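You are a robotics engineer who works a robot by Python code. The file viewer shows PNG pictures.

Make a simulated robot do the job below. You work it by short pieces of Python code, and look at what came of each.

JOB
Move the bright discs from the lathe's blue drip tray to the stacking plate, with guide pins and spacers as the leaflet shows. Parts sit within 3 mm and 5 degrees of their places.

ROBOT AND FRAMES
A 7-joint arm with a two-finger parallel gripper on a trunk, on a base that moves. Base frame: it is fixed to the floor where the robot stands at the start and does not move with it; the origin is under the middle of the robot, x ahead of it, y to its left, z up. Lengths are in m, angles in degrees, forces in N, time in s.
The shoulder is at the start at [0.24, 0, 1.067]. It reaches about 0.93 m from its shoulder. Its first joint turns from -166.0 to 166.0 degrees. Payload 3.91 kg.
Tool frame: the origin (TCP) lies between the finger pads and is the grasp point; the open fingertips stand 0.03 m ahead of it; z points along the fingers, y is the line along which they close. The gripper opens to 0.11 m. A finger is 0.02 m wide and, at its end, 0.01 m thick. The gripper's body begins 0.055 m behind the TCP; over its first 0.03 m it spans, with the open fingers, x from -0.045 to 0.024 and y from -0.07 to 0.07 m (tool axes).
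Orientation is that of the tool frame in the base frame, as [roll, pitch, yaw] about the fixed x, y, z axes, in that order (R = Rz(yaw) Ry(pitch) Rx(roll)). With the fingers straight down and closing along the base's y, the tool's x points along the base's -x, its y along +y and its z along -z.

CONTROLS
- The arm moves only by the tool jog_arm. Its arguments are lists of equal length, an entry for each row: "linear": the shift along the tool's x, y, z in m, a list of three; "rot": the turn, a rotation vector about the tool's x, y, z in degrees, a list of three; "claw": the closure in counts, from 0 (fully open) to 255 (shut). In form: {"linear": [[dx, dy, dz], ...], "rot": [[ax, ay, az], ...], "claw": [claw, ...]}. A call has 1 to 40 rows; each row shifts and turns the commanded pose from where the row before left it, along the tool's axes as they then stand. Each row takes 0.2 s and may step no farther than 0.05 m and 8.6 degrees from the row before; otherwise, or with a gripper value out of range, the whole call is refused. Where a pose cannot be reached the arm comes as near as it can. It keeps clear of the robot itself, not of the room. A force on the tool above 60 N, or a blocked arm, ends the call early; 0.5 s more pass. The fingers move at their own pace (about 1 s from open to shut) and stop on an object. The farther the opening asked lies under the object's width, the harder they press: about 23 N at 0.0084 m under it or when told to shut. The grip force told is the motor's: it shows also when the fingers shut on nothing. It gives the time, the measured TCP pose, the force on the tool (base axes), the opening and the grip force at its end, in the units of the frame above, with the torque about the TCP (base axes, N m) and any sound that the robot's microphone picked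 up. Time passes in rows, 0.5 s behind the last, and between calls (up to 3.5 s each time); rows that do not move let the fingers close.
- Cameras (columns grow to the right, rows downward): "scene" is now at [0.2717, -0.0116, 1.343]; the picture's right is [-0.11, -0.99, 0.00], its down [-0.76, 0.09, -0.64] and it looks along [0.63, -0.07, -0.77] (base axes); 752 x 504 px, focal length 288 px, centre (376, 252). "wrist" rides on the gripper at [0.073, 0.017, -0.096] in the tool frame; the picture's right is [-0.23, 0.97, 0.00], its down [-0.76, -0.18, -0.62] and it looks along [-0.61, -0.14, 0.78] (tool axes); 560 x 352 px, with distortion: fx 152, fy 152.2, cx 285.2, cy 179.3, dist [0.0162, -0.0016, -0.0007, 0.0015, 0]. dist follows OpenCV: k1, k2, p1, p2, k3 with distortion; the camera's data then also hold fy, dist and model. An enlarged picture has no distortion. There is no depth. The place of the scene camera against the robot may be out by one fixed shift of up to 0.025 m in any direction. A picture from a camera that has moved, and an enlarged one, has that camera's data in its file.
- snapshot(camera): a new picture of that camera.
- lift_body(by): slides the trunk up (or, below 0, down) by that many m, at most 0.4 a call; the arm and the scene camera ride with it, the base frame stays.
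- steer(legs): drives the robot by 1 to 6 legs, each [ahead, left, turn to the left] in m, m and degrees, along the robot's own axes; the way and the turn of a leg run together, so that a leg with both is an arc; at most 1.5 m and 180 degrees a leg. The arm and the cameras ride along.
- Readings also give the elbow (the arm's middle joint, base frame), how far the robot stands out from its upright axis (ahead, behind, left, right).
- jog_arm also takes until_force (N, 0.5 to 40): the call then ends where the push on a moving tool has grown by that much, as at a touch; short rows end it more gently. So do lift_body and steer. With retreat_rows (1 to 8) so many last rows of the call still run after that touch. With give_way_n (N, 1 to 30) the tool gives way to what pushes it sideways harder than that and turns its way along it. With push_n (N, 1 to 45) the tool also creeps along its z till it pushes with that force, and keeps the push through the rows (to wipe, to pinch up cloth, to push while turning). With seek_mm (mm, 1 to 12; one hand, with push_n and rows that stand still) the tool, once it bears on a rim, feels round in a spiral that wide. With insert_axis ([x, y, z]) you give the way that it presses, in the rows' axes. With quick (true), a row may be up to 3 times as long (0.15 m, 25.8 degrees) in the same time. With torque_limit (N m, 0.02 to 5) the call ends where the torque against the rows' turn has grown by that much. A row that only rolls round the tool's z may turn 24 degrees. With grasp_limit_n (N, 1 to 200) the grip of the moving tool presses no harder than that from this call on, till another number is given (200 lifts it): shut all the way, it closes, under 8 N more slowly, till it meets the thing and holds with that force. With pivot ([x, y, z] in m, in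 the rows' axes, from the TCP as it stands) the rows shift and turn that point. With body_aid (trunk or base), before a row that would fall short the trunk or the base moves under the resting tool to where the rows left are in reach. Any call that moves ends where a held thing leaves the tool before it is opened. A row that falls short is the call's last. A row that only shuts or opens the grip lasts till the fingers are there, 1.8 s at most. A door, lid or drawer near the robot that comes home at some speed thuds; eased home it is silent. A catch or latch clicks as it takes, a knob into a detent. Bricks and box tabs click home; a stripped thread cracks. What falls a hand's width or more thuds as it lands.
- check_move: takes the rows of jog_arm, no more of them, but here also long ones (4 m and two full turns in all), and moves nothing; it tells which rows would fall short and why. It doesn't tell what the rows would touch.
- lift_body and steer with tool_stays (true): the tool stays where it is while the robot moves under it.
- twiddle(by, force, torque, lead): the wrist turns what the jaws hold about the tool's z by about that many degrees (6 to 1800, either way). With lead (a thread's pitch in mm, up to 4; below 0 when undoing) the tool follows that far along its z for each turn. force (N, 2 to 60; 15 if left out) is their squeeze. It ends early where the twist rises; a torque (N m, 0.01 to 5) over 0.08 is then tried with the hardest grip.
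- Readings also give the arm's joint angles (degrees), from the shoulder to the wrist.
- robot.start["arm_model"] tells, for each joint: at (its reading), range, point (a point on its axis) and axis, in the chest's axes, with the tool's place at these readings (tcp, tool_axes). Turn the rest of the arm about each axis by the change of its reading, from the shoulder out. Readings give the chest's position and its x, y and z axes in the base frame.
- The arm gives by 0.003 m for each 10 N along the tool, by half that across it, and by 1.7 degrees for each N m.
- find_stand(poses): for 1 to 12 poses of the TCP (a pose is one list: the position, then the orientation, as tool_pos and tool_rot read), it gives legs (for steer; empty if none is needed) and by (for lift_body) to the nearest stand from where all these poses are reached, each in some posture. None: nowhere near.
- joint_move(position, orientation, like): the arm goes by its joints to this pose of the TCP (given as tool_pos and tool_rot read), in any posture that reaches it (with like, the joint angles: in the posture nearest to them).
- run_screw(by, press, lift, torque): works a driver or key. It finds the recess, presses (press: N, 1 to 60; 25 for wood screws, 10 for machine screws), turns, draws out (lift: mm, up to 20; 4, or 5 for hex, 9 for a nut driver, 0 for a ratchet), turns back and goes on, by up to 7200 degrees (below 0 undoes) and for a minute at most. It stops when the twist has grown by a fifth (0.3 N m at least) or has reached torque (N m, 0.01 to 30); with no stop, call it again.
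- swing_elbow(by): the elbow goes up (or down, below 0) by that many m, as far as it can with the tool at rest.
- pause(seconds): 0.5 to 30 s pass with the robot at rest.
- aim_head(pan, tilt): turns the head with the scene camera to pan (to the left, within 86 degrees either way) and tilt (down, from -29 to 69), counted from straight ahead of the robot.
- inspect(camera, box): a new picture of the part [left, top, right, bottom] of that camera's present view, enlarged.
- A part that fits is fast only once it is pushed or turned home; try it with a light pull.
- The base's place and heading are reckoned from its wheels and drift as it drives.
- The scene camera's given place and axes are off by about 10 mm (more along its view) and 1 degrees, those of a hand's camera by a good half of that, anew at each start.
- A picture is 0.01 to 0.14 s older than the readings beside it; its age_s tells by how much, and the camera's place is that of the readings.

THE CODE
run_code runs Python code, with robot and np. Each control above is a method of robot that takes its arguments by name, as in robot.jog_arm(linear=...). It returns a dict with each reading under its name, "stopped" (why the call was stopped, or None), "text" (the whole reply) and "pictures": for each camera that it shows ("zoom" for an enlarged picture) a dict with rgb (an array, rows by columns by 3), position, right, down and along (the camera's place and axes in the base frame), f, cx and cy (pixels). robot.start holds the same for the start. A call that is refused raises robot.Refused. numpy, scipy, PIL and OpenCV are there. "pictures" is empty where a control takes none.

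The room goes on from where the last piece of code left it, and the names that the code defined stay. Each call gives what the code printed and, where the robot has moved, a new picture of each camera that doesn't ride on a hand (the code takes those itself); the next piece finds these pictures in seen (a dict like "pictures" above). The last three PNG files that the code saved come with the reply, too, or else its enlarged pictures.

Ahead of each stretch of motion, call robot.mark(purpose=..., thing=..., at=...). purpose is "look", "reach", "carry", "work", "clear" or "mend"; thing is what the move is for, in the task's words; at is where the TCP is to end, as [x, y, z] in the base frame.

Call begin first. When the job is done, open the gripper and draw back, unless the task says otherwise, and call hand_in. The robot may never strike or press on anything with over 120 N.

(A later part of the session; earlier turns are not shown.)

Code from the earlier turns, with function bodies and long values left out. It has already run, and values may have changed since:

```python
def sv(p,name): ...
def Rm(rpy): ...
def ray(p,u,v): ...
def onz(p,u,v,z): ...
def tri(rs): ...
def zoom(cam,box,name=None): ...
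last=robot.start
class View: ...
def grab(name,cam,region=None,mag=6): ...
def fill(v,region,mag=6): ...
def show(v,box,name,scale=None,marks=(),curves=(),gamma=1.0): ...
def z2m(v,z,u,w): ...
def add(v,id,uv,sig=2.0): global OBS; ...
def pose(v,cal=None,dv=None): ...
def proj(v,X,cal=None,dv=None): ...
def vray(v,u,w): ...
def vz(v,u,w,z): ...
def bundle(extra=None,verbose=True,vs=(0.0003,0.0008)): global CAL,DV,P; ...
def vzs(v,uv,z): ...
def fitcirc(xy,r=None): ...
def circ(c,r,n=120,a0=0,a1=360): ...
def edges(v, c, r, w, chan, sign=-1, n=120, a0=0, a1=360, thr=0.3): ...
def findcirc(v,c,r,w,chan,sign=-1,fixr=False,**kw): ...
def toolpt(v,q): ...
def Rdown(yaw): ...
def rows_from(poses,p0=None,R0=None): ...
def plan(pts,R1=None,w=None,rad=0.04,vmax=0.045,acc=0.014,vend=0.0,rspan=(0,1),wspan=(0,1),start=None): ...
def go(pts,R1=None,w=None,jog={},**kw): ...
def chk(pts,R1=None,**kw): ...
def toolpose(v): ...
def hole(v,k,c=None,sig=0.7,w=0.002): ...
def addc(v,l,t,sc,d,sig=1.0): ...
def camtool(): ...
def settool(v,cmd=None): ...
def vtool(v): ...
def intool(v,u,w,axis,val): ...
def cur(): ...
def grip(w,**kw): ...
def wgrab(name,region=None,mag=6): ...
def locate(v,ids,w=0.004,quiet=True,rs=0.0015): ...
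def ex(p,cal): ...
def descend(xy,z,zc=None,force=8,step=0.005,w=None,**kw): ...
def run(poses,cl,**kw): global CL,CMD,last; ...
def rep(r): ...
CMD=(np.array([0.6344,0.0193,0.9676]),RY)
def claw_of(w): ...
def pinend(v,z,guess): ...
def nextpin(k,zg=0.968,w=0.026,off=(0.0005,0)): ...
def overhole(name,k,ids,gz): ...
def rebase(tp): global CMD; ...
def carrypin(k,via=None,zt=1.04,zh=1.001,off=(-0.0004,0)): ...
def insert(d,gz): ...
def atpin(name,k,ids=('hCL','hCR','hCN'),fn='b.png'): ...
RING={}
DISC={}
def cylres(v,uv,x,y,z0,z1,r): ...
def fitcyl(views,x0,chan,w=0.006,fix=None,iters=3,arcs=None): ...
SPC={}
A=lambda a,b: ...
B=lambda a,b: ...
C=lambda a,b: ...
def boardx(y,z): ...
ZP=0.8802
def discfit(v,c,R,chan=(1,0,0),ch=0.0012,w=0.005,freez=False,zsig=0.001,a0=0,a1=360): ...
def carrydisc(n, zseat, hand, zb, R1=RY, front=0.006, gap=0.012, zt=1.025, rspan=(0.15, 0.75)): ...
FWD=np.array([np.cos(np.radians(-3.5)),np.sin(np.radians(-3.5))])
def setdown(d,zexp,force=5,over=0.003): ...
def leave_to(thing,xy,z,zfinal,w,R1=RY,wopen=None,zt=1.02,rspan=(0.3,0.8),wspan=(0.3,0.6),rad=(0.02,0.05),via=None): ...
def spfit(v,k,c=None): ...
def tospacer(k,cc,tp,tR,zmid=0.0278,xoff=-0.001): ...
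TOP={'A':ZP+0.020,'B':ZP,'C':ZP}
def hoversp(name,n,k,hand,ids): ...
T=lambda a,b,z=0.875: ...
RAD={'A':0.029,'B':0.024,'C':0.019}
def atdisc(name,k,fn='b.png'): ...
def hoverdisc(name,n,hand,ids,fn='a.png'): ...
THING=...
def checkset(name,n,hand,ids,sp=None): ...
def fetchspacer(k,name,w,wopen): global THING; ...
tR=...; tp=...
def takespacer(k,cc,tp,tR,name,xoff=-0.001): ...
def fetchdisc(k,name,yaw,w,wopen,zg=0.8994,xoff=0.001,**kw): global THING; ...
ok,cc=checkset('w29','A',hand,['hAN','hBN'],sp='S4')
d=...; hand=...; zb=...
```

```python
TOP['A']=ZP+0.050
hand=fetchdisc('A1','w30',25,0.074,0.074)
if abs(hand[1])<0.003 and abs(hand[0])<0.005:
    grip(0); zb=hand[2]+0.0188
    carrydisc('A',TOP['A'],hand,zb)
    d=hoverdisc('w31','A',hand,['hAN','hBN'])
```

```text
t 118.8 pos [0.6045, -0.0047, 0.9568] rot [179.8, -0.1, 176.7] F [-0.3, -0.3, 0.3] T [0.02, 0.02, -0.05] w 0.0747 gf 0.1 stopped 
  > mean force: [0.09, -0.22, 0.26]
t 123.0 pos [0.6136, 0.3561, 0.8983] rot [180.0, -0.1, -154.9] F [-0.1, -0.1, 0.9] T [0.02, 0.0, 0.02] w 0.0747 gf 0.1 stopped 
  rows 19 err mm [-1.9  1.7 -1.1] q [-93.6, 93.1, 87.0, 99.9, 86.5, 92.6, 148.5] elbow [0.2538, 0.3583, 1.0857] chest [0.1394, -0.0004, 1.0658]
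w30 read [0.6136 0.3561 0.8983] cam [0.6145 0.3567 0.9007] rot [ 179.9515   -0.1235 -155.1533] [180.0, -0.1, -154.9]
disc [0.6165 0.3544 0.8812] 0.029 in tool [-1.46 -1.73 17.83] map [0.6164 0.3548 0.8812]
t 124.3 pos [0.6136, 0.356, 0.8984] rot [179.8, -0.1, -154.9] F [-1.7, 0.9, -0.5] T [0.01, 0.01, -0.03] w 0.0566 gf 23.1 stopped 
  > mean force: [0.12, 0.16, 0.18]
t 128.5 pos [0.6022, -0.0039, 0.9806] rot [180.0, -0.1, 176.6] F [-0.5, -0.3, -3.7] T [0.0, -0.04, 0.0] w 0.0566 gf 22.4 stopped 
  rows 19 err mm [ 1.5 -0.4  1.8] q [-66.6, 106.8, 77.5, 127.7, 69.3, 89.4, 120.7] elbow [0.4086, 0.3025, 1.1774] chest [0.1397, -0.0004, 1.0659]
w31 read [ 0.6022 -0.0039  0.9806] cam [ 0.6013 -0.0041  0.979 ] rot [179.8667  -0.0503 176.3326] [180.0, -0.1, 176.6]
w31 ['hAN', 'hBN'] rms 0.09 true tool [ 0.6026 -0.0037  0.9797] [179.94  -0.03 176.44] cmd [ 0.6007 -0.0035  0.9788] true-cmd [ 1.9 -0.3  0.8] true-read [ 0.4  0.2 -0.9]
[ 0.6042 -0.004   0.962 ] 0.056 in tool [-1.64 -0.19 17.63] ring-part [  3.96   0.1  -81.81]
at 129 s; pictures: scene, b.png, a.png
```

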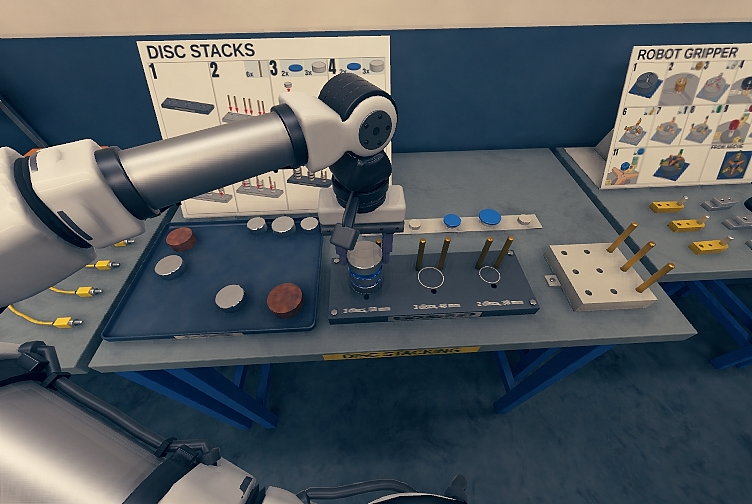

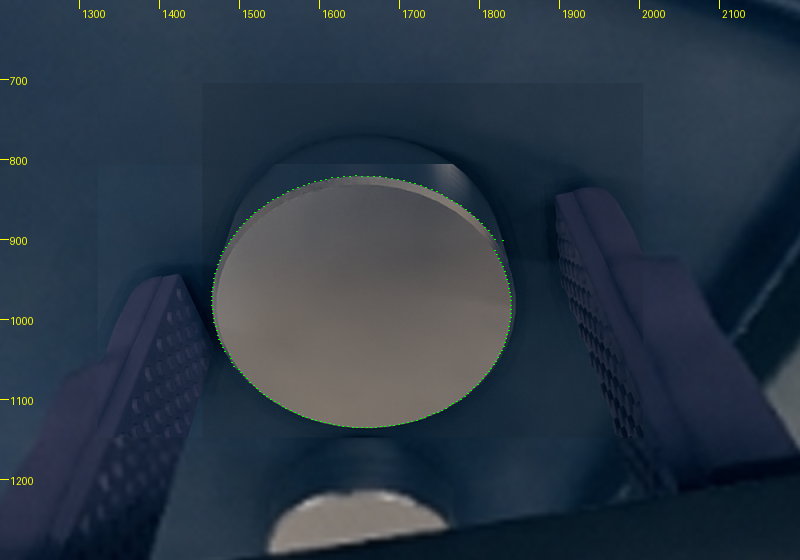

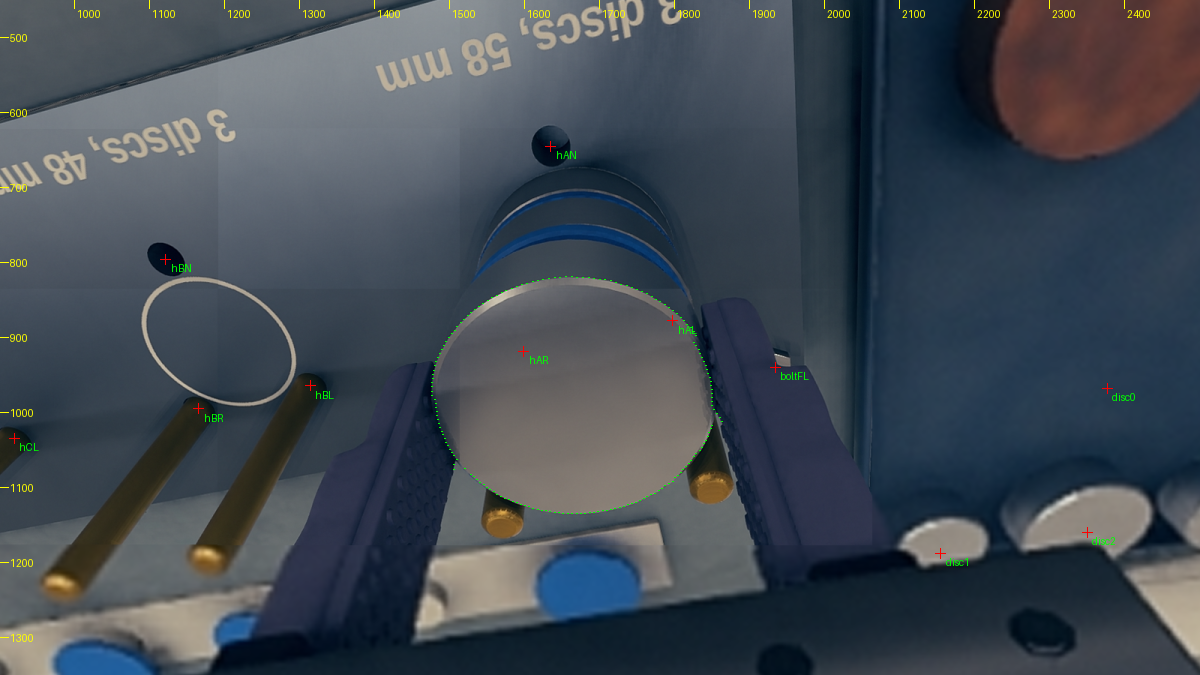

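```python
r=setdown(d+FWD*0.0004,TOP['A']+zb)
ok,cc=checkset('w32','A',hand,['hAN','hBN'])
if ok and abs(cc[2]-TOP['A']-0.0188)<0.002:
    TOP['A']+=0.020
    hand=fetchdisc('B1','w33',12,0.064,0.072,xoff=0.002)
    if abs(hand[1])<0.003 and abs(hand[0])<0.005:
        grip(0); zb=hand[2]+0.0188
        carrydisc('B',TOP['B'],hand,zb)
        d=hoverdisc('w34','B',hand,['hAN','hBN','hCN'])
```

```text
t 130.3 pos [0.6066, -0.0029, 0.9672] rot [180.0, -0.1, 176.6] F [0.4, 0.2, -2.7] T [0.0, -0.01, -0.03] w 0.0566 gf 22.5 stopped stopped in row 5: the force on the tool changed by as much as was aske
z-zexp mm 0.4
w32 read [ 0.6066 -0.0029  0.9672] cam [ 0.6066 -0.0035  0.968 ] rot [179.9093  -0.0653 176.299 ] [180.0, -0.1, 176.6]
w32 ['hAN', 'hBN'] rms 0.11 true tool [ 0.607  -0.0041  0.9667] [179.96  -0.05 176.42] cmd [ 0.6069 -0.0037  0.9672] true-cmd [ 0.1 -0.5 -0.5] true-read [ 0.4 -1.2 -0.5]
SET [ 0.6087 -0.0044  0.9491] 0.049 [-1.64 -0.19 17.66] ring-part [ -0.5    0.51 -68.85]
t 131.0 pos [0.6066, -0.0029, 0.9672] rot [180.0, -0.1, 176.6] F [0.9, -0.6, -0.1] T [0.01, -0.02, 0.0] w 0.0718 gf 0.0 stopped 
  > mean force: [0.09, 0.4, -0.54]
t 134.7 pos [0.6002, 0.2358, 0.8991] rot [179.9, -0.3, -168.0] F [0.3, 0.2, 0.0] T [0.05, 0.0, 0.03] w 0.0638 gf 0.1 stopped 
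  rows 17 err mm [-1.  -1.4 -0.3] q [-92.2, 94.6, 86.5, 117.7, 84.1, 91.3, 142.4] elbow [0.2595, 0.36, 1.097] chest [0.1396, -0.0004, 1.0636]
w33 read [0.6002 0.2358 0.8991] cam [0.5995 0.236  0.9   ] rot [ 179.9613   -0.3026 -168.2151] [179.9, -0.3, -168.0]
disc [0.6035 0.2382 0.8818] 0.056 in tool [-3.22  1.14 17.47] map [0.6032 0.2376 0.8812]
t 136.0 pos [0.6, 0.2359, 0.899] rot [179.8, -0.3, -168.0] F [0.0, 0.0, -0.1] T [0.03, -0.02, 0.01] w 0.0474 gf 22.9 stopped 
  > mean force: [0.12, 0.14, 0.07]
t 140.3 pos [0.5909, -0.1218, 0.9274] rot [179.9, 0.0, 176.7] F [0.0, 0.1, -2.4] T [0.03, 0.02, -0.01] w 0.0474 gf 23.1 stopped 
  rows 20 err mm [-0.6  1.4 -1.1] q [-46.3, 102.6, 84.5, 128.2, 76.8, 86.6, 101.1] elbow [0.507, 0.2302, 1.1473] chest [0.1406, 0.0008, 1.0653]
w34 read [ 0.5909 -0.1218  0.9274] cam [ 0.592  -0.1218  0.9292] rot [179.9847  -0.0195 176.5165] [179.9, 0.0, 176.7]
w34 ['hAN', 'hBN', 'hCN'] rms 0.22 true tool [ 0.5918 -0.1215  0.9283] [179.95   0.   176.64] cmd [ 0.5915 -0.1232  0.9285] true-cmd [ 0.4  1.6 -0.1] true-read [0.9 0.3 0.9]
[ 0.595  -0.1219  0.9114] 0.042 in tool [-3.19 -0.19 16.95] ring-part [  5.68  -1.82 -31.15]
at 140 s; pictures: scene, b.png, a.png
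```

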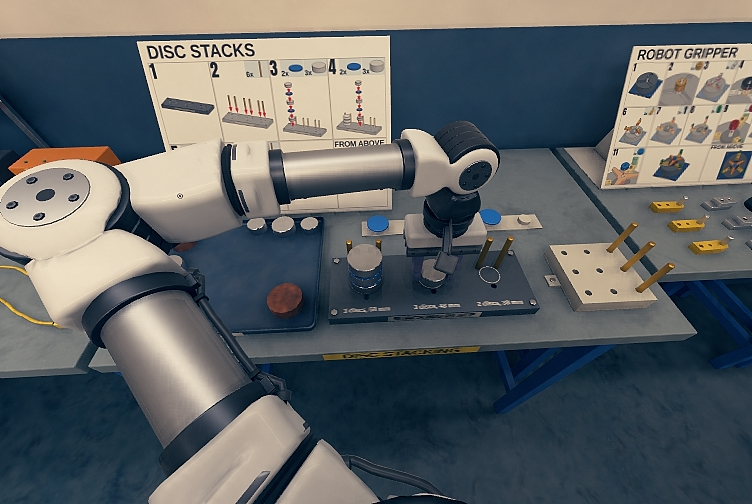

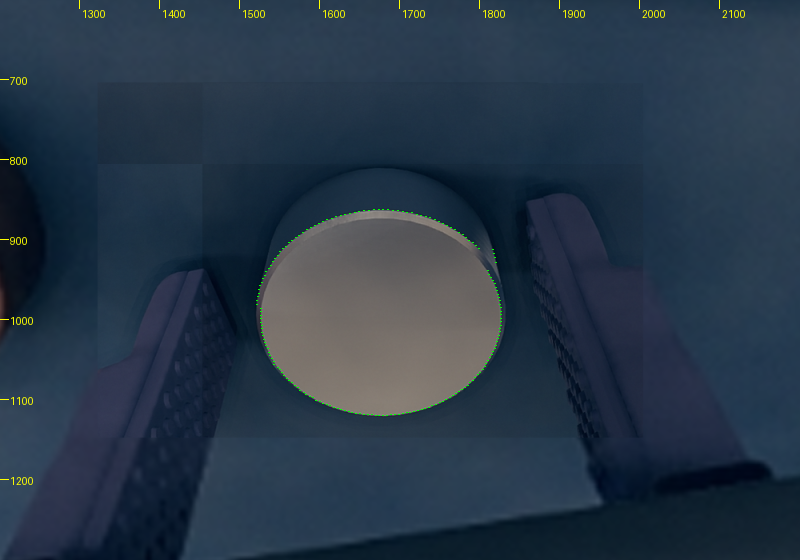

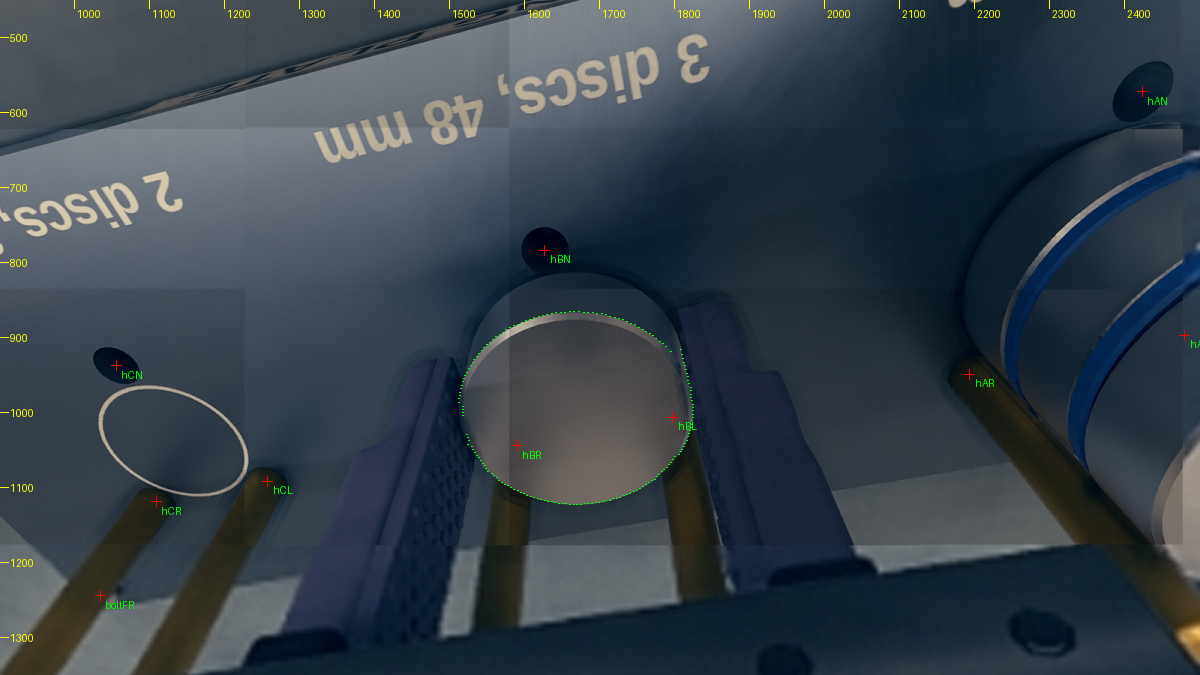

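```python
N3=['hAN','hBN','hCN']
r=setdown(d+FWD*0.0003,TOP['B']+zb,force=4)
ok,cc=checkset('w35','B',hand,N3)
if ok and abs(cc[2]-TOP['B']-0.0188)<0.002:
    TOP['B']+=0.020
    cc,tp,tR,e=fetchspacer('S0','w36',0.064,0.064)
    if e<0.00012 and np.linalg.norm(cc[:2]-SPC['S0'][:2])<0.003 and abs(cc[2]-0.875)<0.002:
        hand=takespacer('S0',cc,tp,tR,'w37',xoff=-0.002); zb=max(hand[2]+0.0025,0.030)
        if 0.026<hand[2]<0.0298 and last['grip_width']>0.044:
            carrydisc('B',TOP['B'],hand,zb)
            d=hoversp('w38','B','S0',hand,['hBN','hCN'])
```

```text
t 142.1 pos [0.5957, -0.1247, 0.9167] rot [179.9, 0.0, 176.7] F [0.5, -0.7, -3.2] T [-0.02, 0.02, -0.01] w 0.0474 gf 23.2 stopped stopped in row 5: the force on the tool changed by as much as was aske
z-zexp mm 0.2
w35 read [ 0.5957 -0.1247  0.9167] cam [ 0.5974 -0.1242  0.9183] rot [179.9762  -0.0287 176.5633] [179.9, 0.0, 176.7]
w35 ['hAN', 'hBN', 'hCN'] rms 0.27 true tool [ 0.5971 -0.1238  0.9168] [179.91  -0.01 176.59] cmd [ 0.5978 -0.1234  0.9167] true-cmd [-0.7 -0.4  0.1] true-read [1.4 0.9 0.1]
SET [ 0.6004 -0.1241  0.8997] 0.032 [-3.26 -0.21 17.04] ring-part [  0.33   0.42 -19.48]
t 142.8 pos [0.5958, -0.1248, 0.9167] rot [179.9, 0.0, 176.7] F [0.1, -0.7, -0.4] T [0.01, -0.01, -0.02] w 0.0633 gf 0.0 stopped 
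  > mean force: [-0.22, 0.09, -1.09]
t 146.6 pos [0.756, -0.0433, 0.9149] rot [179.9, 0.0, 176.7] F [-0.7, 0.3, 0.4] T [0.02, -0.02, 0.0] w 0.0633 gf 0.1 stopped 
  rows 17 err mm [-1.1  0.9 -0.1] q [-45.0, 96.9, 88.2, 99.2, 82.9, 90.8, 128.9] elbow [0.5161, 0.2279, 1.1089] chest [0.1404, 0.0009, 1.0653]
w36 read [ 0.756  -0.0433  0.9149] cam [ 0.7568 -0.0428  0.9158] rot [179.9679  -0.1142 176.608 ] [179.9, 0.0, 176.7]
[ 0.758  -0.0443  0.8758] 0.06 in tool [-1.47 -0.57 39.19] expected [ 0.7581 -0.0443]
t 147.5 pos [0.7561, -0.0425, 0.9041] rot [179.9, 0.0, 176.7] F [0.1, 0.1, -0.3] T [-0.02, 0.0, 0.02] w 0.0633 gf 0.1 stopped 
t 148.7 pos [0.7561, -0.0425, 0.9041] rot [179.9, 0.0, 176.7] F [-0.3, 0.1, -0.4] T [-0.02, -0.01, 0.01] w 0.0467 gf 22.7 stopped 
  > mean force: [0.18, 0.03, 0.04]
w37 read [ 0.7561 -0.0425  0.9041] cam [ 0.7565 -0.0432  0.9049] rot [179.9555   0.0023 176.5696] [179.9, 0.0, 176.7]
[ 0.7581 -0.0436  0.8748] 0.073 in tool [-2.   -0.27 29.05]
t 152.5 pos [0.5911, -0.1239, 0.9442] rot [180.0, 0.0, 176.7] F [-0.1, 0.3, 0.2] T [0.02, 0.0, 0.0] w 0.0467 gf 22.9 stopped 
  rows 17 err mm [-1.6 -0.7  0.4] q [-46.0, 103.4, 82.3, 127.3, 74.8, 88.0, 101.4] elbow [0.5088, 0.2296, 1.1524] chest [0.1408, -0.0002, 1.0654]
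w38 read [ 0.5911 -0.1239  0.9442] cam [ 0.5934 -0.124   0.9457] rot [-179.9133    0.0121  176.5661] [180.0, 0.0, 176.7]
w38 ['hBN', 'hCN'] rms 0.07 true tool [ 0.5927 -0.1237  0.9438] [-179.97    0.01  176.62] cmd [ 0.5927 -0.1232  0.9438] true-cmd [-0.  -0.4  0.1] true-read [ 1.6  0.2 -0.4]
[ 0.5947 -0.1241  0.9148] 0.085 in tool [-1.99 -0.28 28.96] ring-part [  6.03   0.35 -34.61]
at 153 s; pictures: scene, b.png, a.png
```

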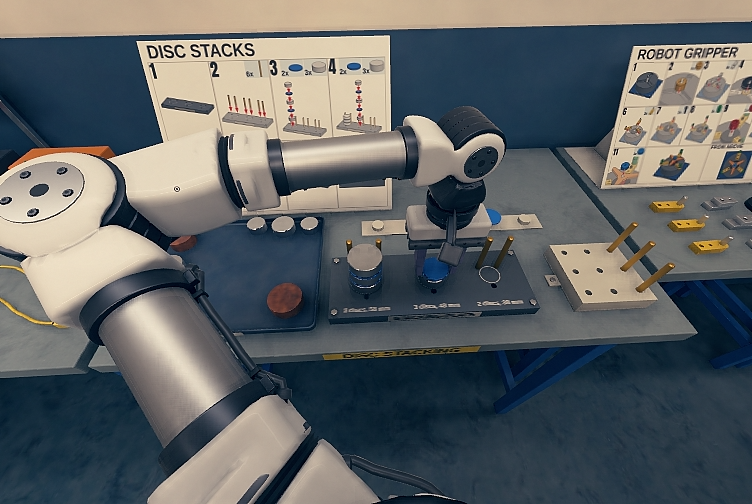

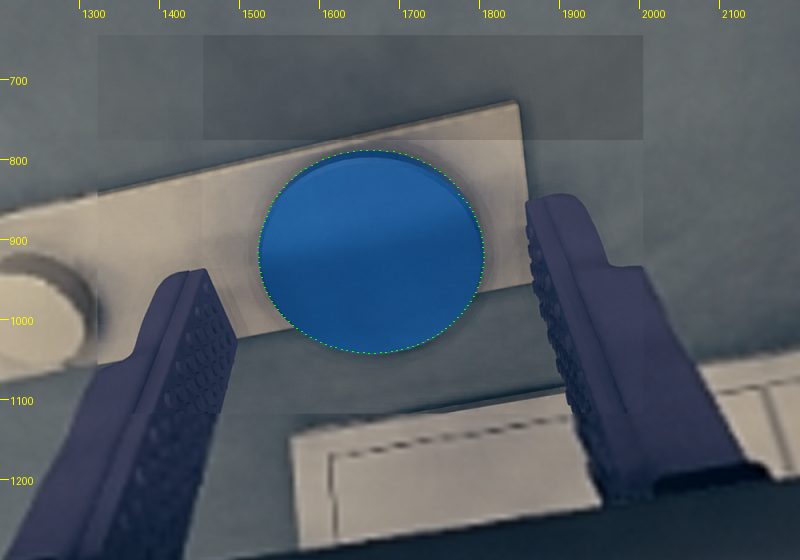

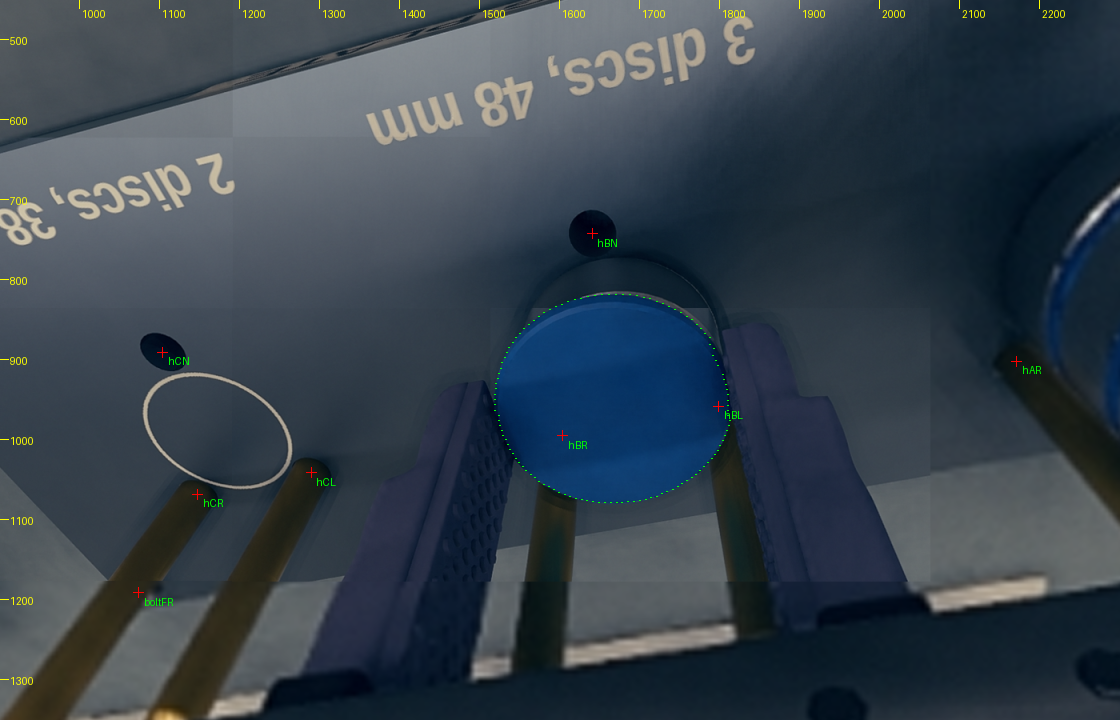

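```python
r=setdown(d+FWD*0.0005,TOP['B']+zb,force=3)
ok,cc=checkset('w39','B',hand,N3,sp='S0')
if ok and abs(cc[2]-TOP['B']-0.0025)<0.002:
    TOP['B']+=0.005
    c=DISC['B2']; chk([[CMD[0][0],CMD[0][1],1.02],[c[0],c[1],1.02],[c[0],c[1],0.90]],Rdown(20),rad=[0.02,0.06],rspan=(0.25,0.8))
    hand=fetchdisc('B2','w40',20,0.064,0.064,xoff=0.001)
    if abs(hand[1])<0.003 and abs(hand[0])<0.005:
        grip(0); zb=hand[2]+0.0190
        carrydisc('B',TOP['B'],hand,zb)
        d=hoverdisc('w41','B',hand,N3)
```

```text
t 154.2 pos [0.5993, -0.123, 0.9325] rot [179.9, 0.0, 176.7] F [0.2, 0.0, -0.1] T [-0.01, 0.03, 0.01] w 0.0467 gf 23.0 stopped stopped in row 5: the force on the tool changed by as much as was aske
z-zexp mm 0.7
w39 read [ 0.5993 -0.123   0.9325] cam [ 0.5989 -0.1235  0.9337] rot [179.9112   0.0054 176.6252] [179.9, 0.0, 176.7]
w39 ['hBN', 'hCN'] rms 0.06 true tool [ 0.5998 -0.1229  0.9319] [179.93   0.01 176.64] cmd [ 0.5992 -0.1233  0.9325] true-cmd [ 0.6  0.4 -0.6] true-read [ 0.5  0.1 -0.6]
SET [ 0.6017 -0.1232  0.903 ] 0.09 [-1.9  -0.25 28.9 ] ring-part [ -0.99  -0.5  -22.73]
at 154 s; pictures: scene, 537_zoom.png, 538_zoom.png, 539_zoom.png
```

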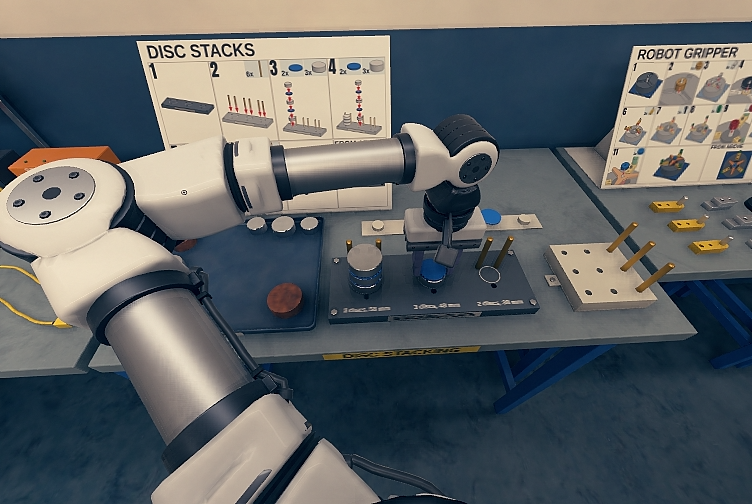

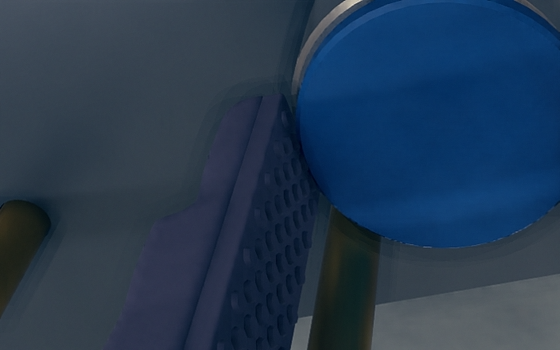

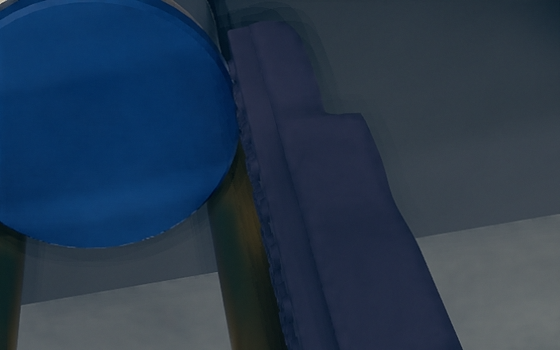

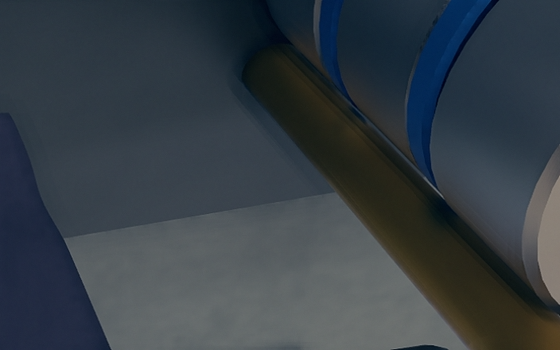

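```python
def checkset(name,n,hand,ids,sp=None):
    v=wgrab(name,{'A':[150,90,350,200],'B':[150,90,420,200],'C':[215,90,420,200]}[n]); tp,tR=locate(v,ids)
    cc,e,uv=spfit(v,sp,tp+tR@hand) if sp else discfit(v,tp+tR@hand,RAD[n])
    print('SET',cc,round(e*1000,3),((cc-tp)@tR*1000).round(2),'ring-part',((RING[n]-cc)*1000).round(2)); rebase(tp)
    show(v,[900,450,2500,1350],'c.png',curves=[uv],scale=0.6)
    dd=(cc-RING[n])[:2]
    return np.linalg.norm(dd)<0.0015 and dd@FWD>-0.0007,cc
TOP['B']=ZP+0.025
c=DISC['B2']; chk([[CMD[0][0],CMD[0][1],1.02],[c[0],c[1],1.02],[c[0],c[1],0.90]],Rdown(20),rad=[0.02,0.06],rspan=(0.25,0.8))
hand=fetchdisc('B2','w40',20,0.064,0.064,xoff=0.001)
if abs(hand[1])<0.003 and abs(hand[0])<0.005:
    grip(0); zb=hand[2]+0.0190
    carrydisc('B',TOP['B'],hand,zb)
    d=hoverdisc('w41','B',hand,N3)
```

```text
22 every row is in reach
t 154.7 pos [0.5993, -0.1229, 0.9324] rot [179.9, 0.0, 176.7] F [-0.4, -0.2, 0.1] T [0.03, -0.03, -0.01] w 0.0636 gf 0.0 stopped 
  > mean force: [-0.29, 0.02, 0.14]
t 159.4 pos [0.6855, 0.3686, 0.9005] rot [-180.0, 0.0, -160.0] F [-0.2, -1.1, 0.6] T [0.0, 0.01, 0.02] w 0.0636 gf 0.1 stopped 
  rows 22 err mm [-2.3  0.1  1.1] q [-81.8, 92.2, 86.8, 84.5, 88.1, 93.4, 157.2] elbow [0.3277, 0.3483, 1.0884] chest [0.1396, -0.0006, 1.0661]
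w40 read [0.6855 0.3686 0.9005] cam [0.6874 0.37   0.9006] rot [-179.9361   -0.0176 -160.1609] [-180.0, 0.0, -160.0]
disc [0.6873 0.3693 0.8807] 0.046 in tool [-0.72  0.35 19.36] map [0.6887 0.3688 0.8812]
t 160.7 pos [0.6854, 0.3687, 0.9007] rot [-180.0, 0.1, -160.0] F [0.2, 0.1, 0.1] T [0.0, -0.04, -0.02] w 0.0475 gf 23.1 stopped 
  > mean force: [0.1, 0.08, 0.03]
t 165.6 pos [0.5924, -0.1241, 0.9541] rot [179.9, 0.0, 176.6] F [-0.2, -0.1, -3.0] T [-0.02, -0.01, 0.0] w 0.0475 gf 22.8 stopped 
  rows 22 err mm [-1.6 -0.8 -1.5] q [-46.2, 104.8, 81.4, 126.8, 73.2, 88.0, 101.9] elbow [0.5064, 0.2266, 1.1618] chest [0.1395, 0.0001, 1.0657]
w41 read [ 0.5924 -0.1241  0.9541] cam [ 0.5936 -0.1233  0.9548] rot [179.9647   0.0576 176.486 ] [179.9, 0.0, 176.6]
w41 ['hAN', 'hBN', 'hCN'] rms 0.06 true tool [ 0.593  -0.1239  0.9545] [179.95   0.01 176.55] cmd [ 0.594  -0.1233  0.9556] true-cmd [-1.  -0.6 -1.1] true-read [0.6 0.2 0.4]
[ 0.5941 -0.1242  0.9358] 0.063 in tool [-1.12 -0.21 18.71] ring-part [  6.63   0.49 -55.55]
at 166 s; pictures: scene, b.png, a.png
```

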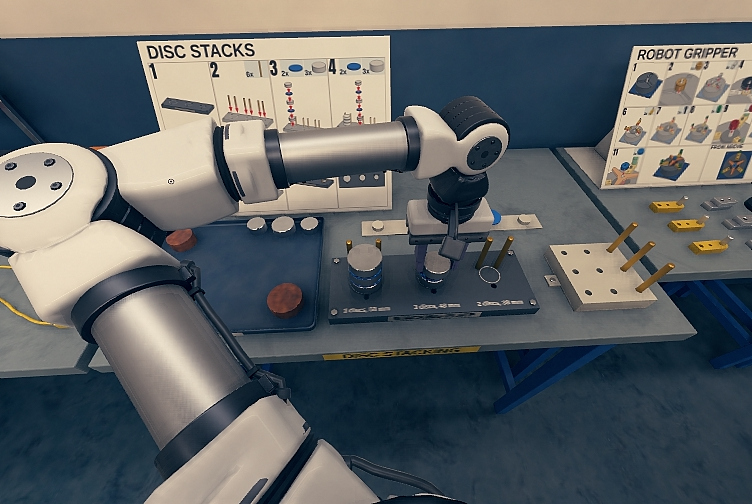

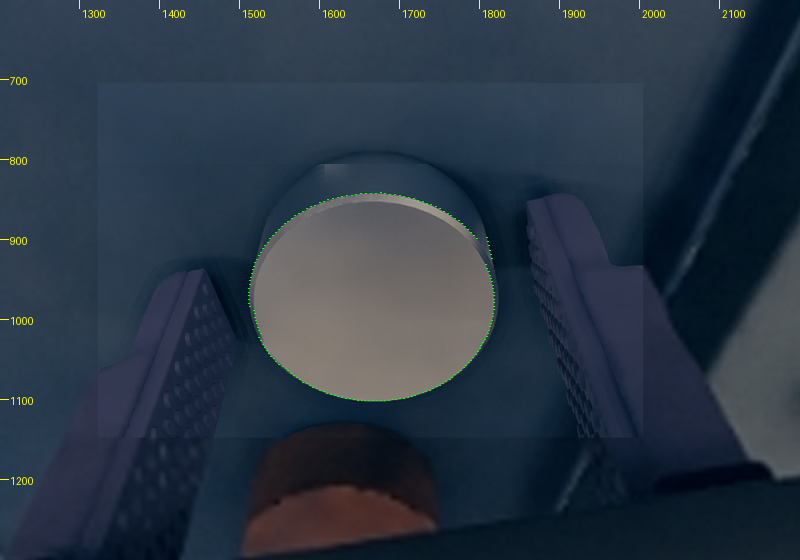

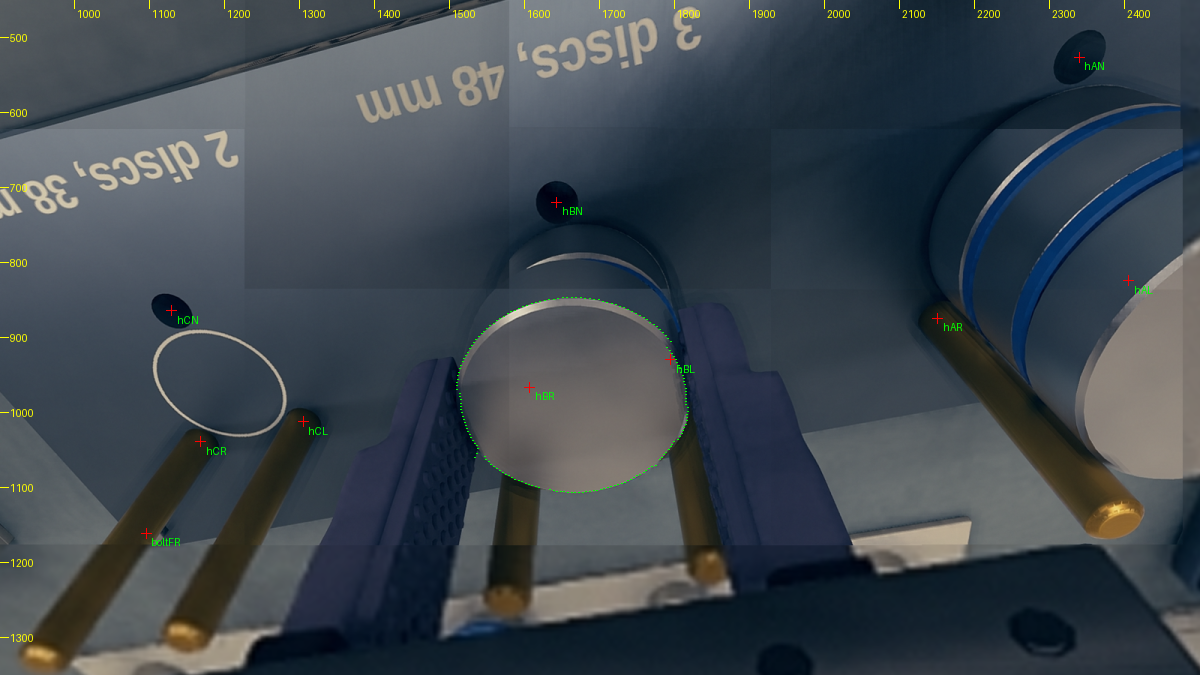

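```python
r=setdown(d+FWD*0.0003,TOP['B']+zb,force=4)
ok,cc=checkset('w42','B',hand,N3)
if ok and abs(cc[2]-TOP['B']-0.0188)<0.002:
    TOP['B']+=0.020
    cc,tp,tR,e=fetchspacer('S3','w43',0.064,0.064)
    if e<0.00012 and np.linalg.norm(cc[:2]-SPC['S3'][:2])<0.003 and abs(cc[2]-0.875)<0.002:
        hand=takespacer('S3',cc,tp,tR,'w44',xoff=-0.0015); zb=max(hand[2]+0.0025,0.030)
        if 0.026<hand[2]<0.0298 and last['grip_width']>0.044:
            carrydisc('B',TOP['B'],hand,zb)
            d=hoversp('w45','B','S3',hand,['hBN','hCN'])
```

```text
t 167.2 pos [0.6007, -0.1234, 0.9433] rot [179.9, 0.1, 176.8] F [-0.7, 0.3, -1.5] T [0.0, 0.03, 0.0] w 0.0475 gf 23.0 stopped stopped in row 5: the force on the tool changed by as much as was aske
z-zexp mm -0.3
w42 read [ 0.6007 -0.1234  0.9433] cam [ 0.6    -0.1245  0.9448] rot [179.9523  -0.0077 176.4536] [179.9, 0.1, 176.8]
w42 ['hAN', 'hBN', 'hCN'] rms 0.4 true tool [ 0.6005 -0.1235  0.9434] [179.86   0.03 176.5 ] cmd [ 0.5999 -0.1235  0.9433] true-cmd [0.6 0.  0.1] true-read [-0.2 -0.1  0.1]
SET [ 0.6017 -0.1237  0.9246] 0.055 [-1.15 -0.2  18.76] ring-part [ -0.98  -0.04 -44.38]
t 167.8 pos [0.6008, -0.1235, 0.9433] rot [179.9, 0.0, 176.7] F [-0.1, 1.0, 0.4] T [-0.02, 0.02, -0.02] w 0.0637 gf 0.0 stopped 
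  > mean force: [-0.16, 0.21, -0.95]
t 171.7 pos [0.7486, -0.2939, 0.9135] rot [179.9, 0.0, 176.7] F [-0.4, 0.6, 0.2] T [0.04, -0.02, 0.02] w 0.0637 gf 0.1 stopped 
  rows 17 err mm [ 0.5  0.9 -1.5] q [-10.9, 100.1, 93.7, 81.9, 79.6, 87.9, 112.9] elbow [0.5949, 0.0327, 1.1268] chest [0.1394, 0.0001, 1.0657]
w43 read [ 0.7486 -0.2939  0.9135] cam [ 0.7484 -0.2939  0.9155] rot [-179.973    -0.0174  176.4869] [179.9, 0.0, 176.7]
[ 0.7479 -0.295   0.8752] 0.061 in tool [ 0.4  -0.73 39.21] expected [ 0.7491 -0.2949]
t 172.6 pos [0.7462, -0.2962, 0.9039] rot [180.0, 0.1, 176.6] F [-0.1, 0.2, -0.3] T [-0.02, -0.04, -0.03] w 0.0637 gf 0.0 stopped 
t 173.8 pos [0.7461, -0.2963, 0.9039] rot [179.9, 0.1, 176.6] F [0.2, -0.5, -0.6] T [-0.03, 0.0, -0.02] w 0.0467 gf 22.9 stopped 
  > mean force: [-0.15, -0.08, 0.02]
w44 read [ 0.7461 -0.2963  0.9039] cam [ 0.7459 -0.2942  0.9051] rot [179.847    0.0183 176.4755] [179.9, 0.1, 176.6]
[ 0.7492 -0.2956  0.8749] 0.065 in tool [-2.43 -0.16 28.82]
t 177.5 pos [0.5914, -0.1249, 0.9692] rot [179.9, 0.0, 176.7] F [0.1, 0.6, 0.6] T [0.01, -0.02, 0.0] w 0.0467 gf 23.3 stopped 
  rows 17 err mm [-0.9 -1.7  0.7] q [-46.4, 105.2, 79.2, 126.3, 71.4, 89.6, 102.1] elbow [0.5048, 0.2276, 1.1692] chest [0.1394, 0.0001, 1.066]
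w45 read [ 0.5914 -0.1249  0.9692] cam [ 0.5923 -0.1238  0.9698] rot [179.8517   0.0279 176.4974] [179.9, 0.0, 176.7]
w45 ['hBN', 'hCN'] rms 0.05 true tool [ 0.5917 -0.1235  0.9695] [179.92   0.01 176.58] cmd [ 0.5923 -0.1232  0.9685] true-cmd [-0.5 -0.3  0.9] true-read [0.3 1.4 0.3]
[ 0.5942 -0.1238  0.9405] 0.078 in tool [-2.49 -0.24 28.93] ring-part [  6.48   0.12 -60.29]
at 178 s; pictures: scene, c.png, b.png, a.png
```

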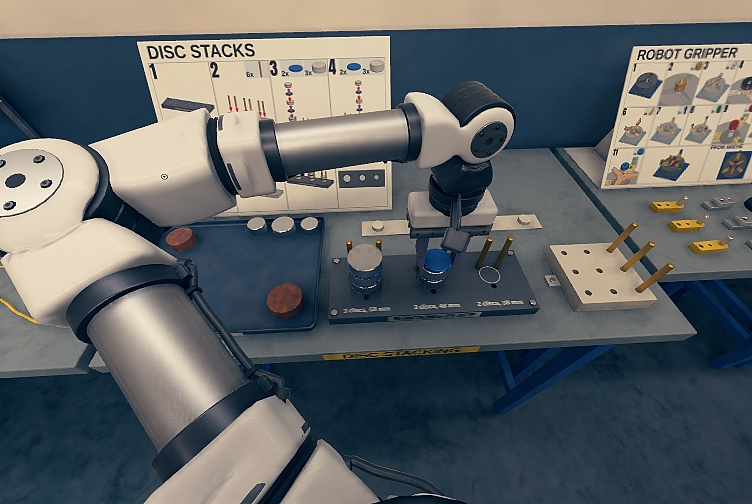

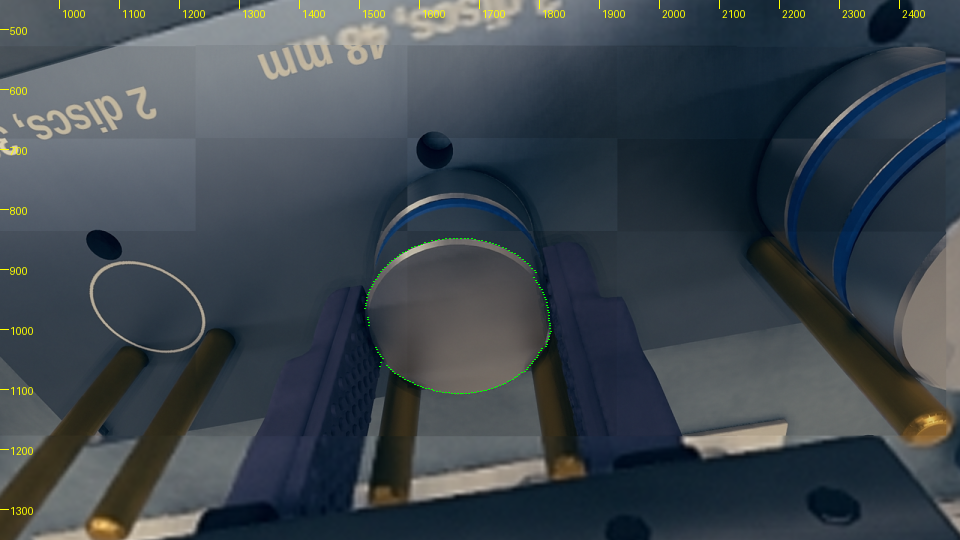

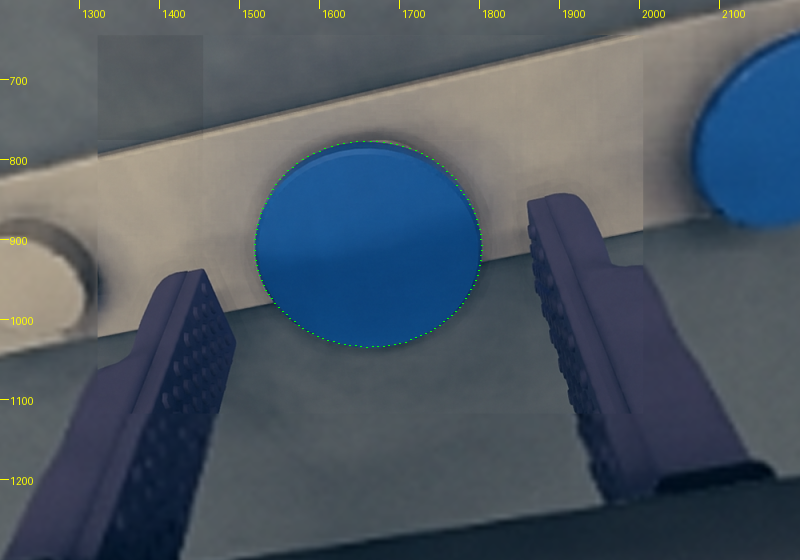

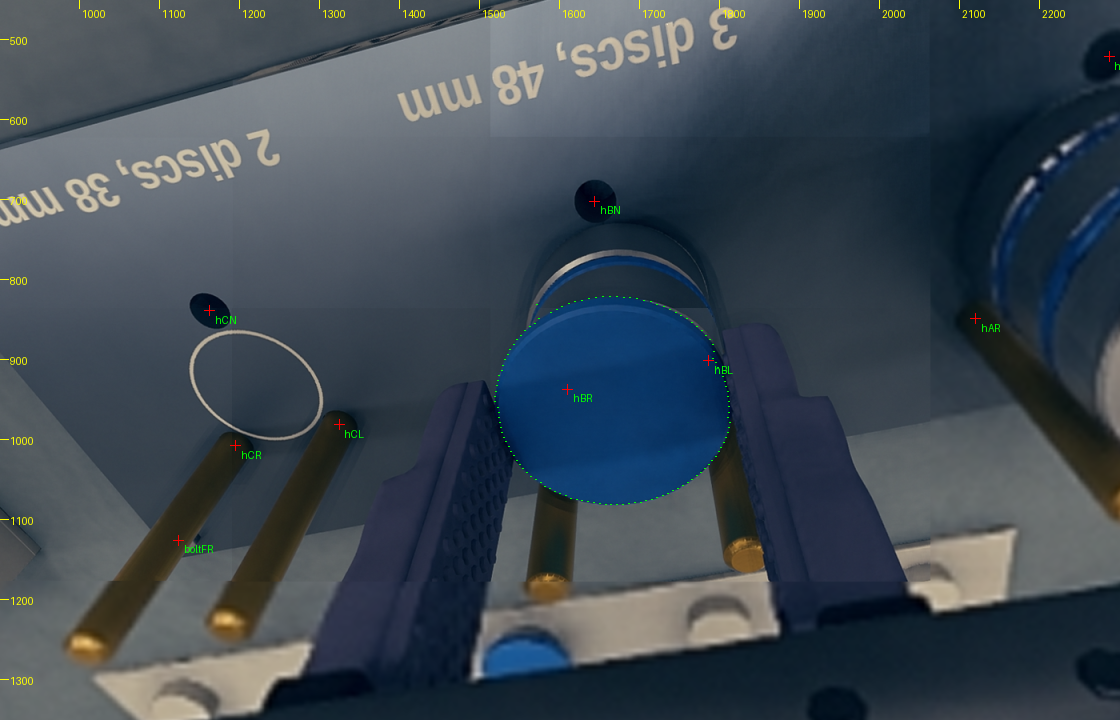

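```python
r=setdown(d+FWD*0.0002,TOP['B']+zb,force=3)
ok,cc=checkset('w46','B',hand,N3,sp='S3')
if ok and abs(cc[2]-TOP['B']-0.0025)<0.002:
    TOP['B']+=0.005
    c=DISC['B3']; RB=Rdown(-5)
    leave_to('48 mm disc',c[:2]+(RB@[0.002,0,0])[:2],0.922,0.9004,0.0525,wopen=0.062,R1=RB,rad=(0.02,0.05)); THING='48 mm disc'
    w47=wgrab('w47',[160,110,400,200]); tp,tR=vtool(w47); cu=[]; REL={}
    for k in ('C2','B3','C1'):
        cc,e,uv=discfit(w47,DISC[k],RAD[k[0]]); cu.append(uv); REL[k]=cc; print(k,cc,round(e*1000,3),((cc-tp)@tR*1000).round(2))
    show(w47,[1000,600,2400,1300],'a.png',curves=cu,gamma=0.7)
```

```text
t 179.3 pos [0.5983, -0.1242, 0.9569] rot [179.7, 0.0, 176.6] F [-0.5, 0.5, 0.0] T [0.01, -0.01, 0.02] w 0.0467 gf 22.6 stopped stopped in row 5: the force on the tool changed by as much as was aske
z-zexp mm 0.4
w46 read [ 0.5983 -0.1242  0.9569] cam [ 0.5989 -0.1243  0.9587] rot [179.9644   0.0436 176.5241] [179.7, 0.0, 176.6]
w46 ['hAN', 'hBN', 'hCN'] rms 0.32 true tool [ 0.5988 -0.1232  0.9566] [179.8    0.01 176.49] cmd [ 0.5984 -0.1234  0.9569] true-cmd [ 0.3  0.1 -0.3] true-read [ 0.5  1.  -0.3]
SET [ 0.6013 -0.1235  0.9277] 0.068 [-2.51 -0.25 28.97] ring-part [ -0.58  -0.17 -47.44]
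t 179.8 pos [0.5983, -0.1242, 0.9569] rot [179.7, 0.0, 176.6] F [1.0, 0.9, 0.3] T [0.01, 0.01, -0.02] w 0.0615 gf 0.1 stopped 
  > mean force: [-0.18, 0.0, 0.11]
t 183.9 pos [0.772, 0.1601, 0.9215] rot [179.8, -0.3, 175.1] F [0.1, 0.6, -0.2] T [0.04, 0.02, 0.01] w 0.0527 gf 0.1 stopped 
  rows 18 err mm [-1.  -0.8 -0.5] q [-61.7, 93.6, 84.9, 89.8, 86.4, 95.5, 156.6] elbow [0.4403, 0.2994, 1.0941] chest [0.1394, 0.0001, 1.066]
w47 read [0.772  0.1601 0.9215] cam [0.7733 0.1614 0.9228] rot [179.8655  -0.3458 174.917 ] [179.8, -0.3, 175.1]
C2 [0.7706 0.1027 0.8812] 0.055 [ -3.19 -57.88  40.53]
B3 [0.7747 0.16   0.882 ] 0.004 [-2.29 -0.43 39.85]
C1 [0.7843 0.2185 0.8812] 0.084 [-6.76 58.63 40.74]
at 184 s; pictures: scene, c.png, a.png
```

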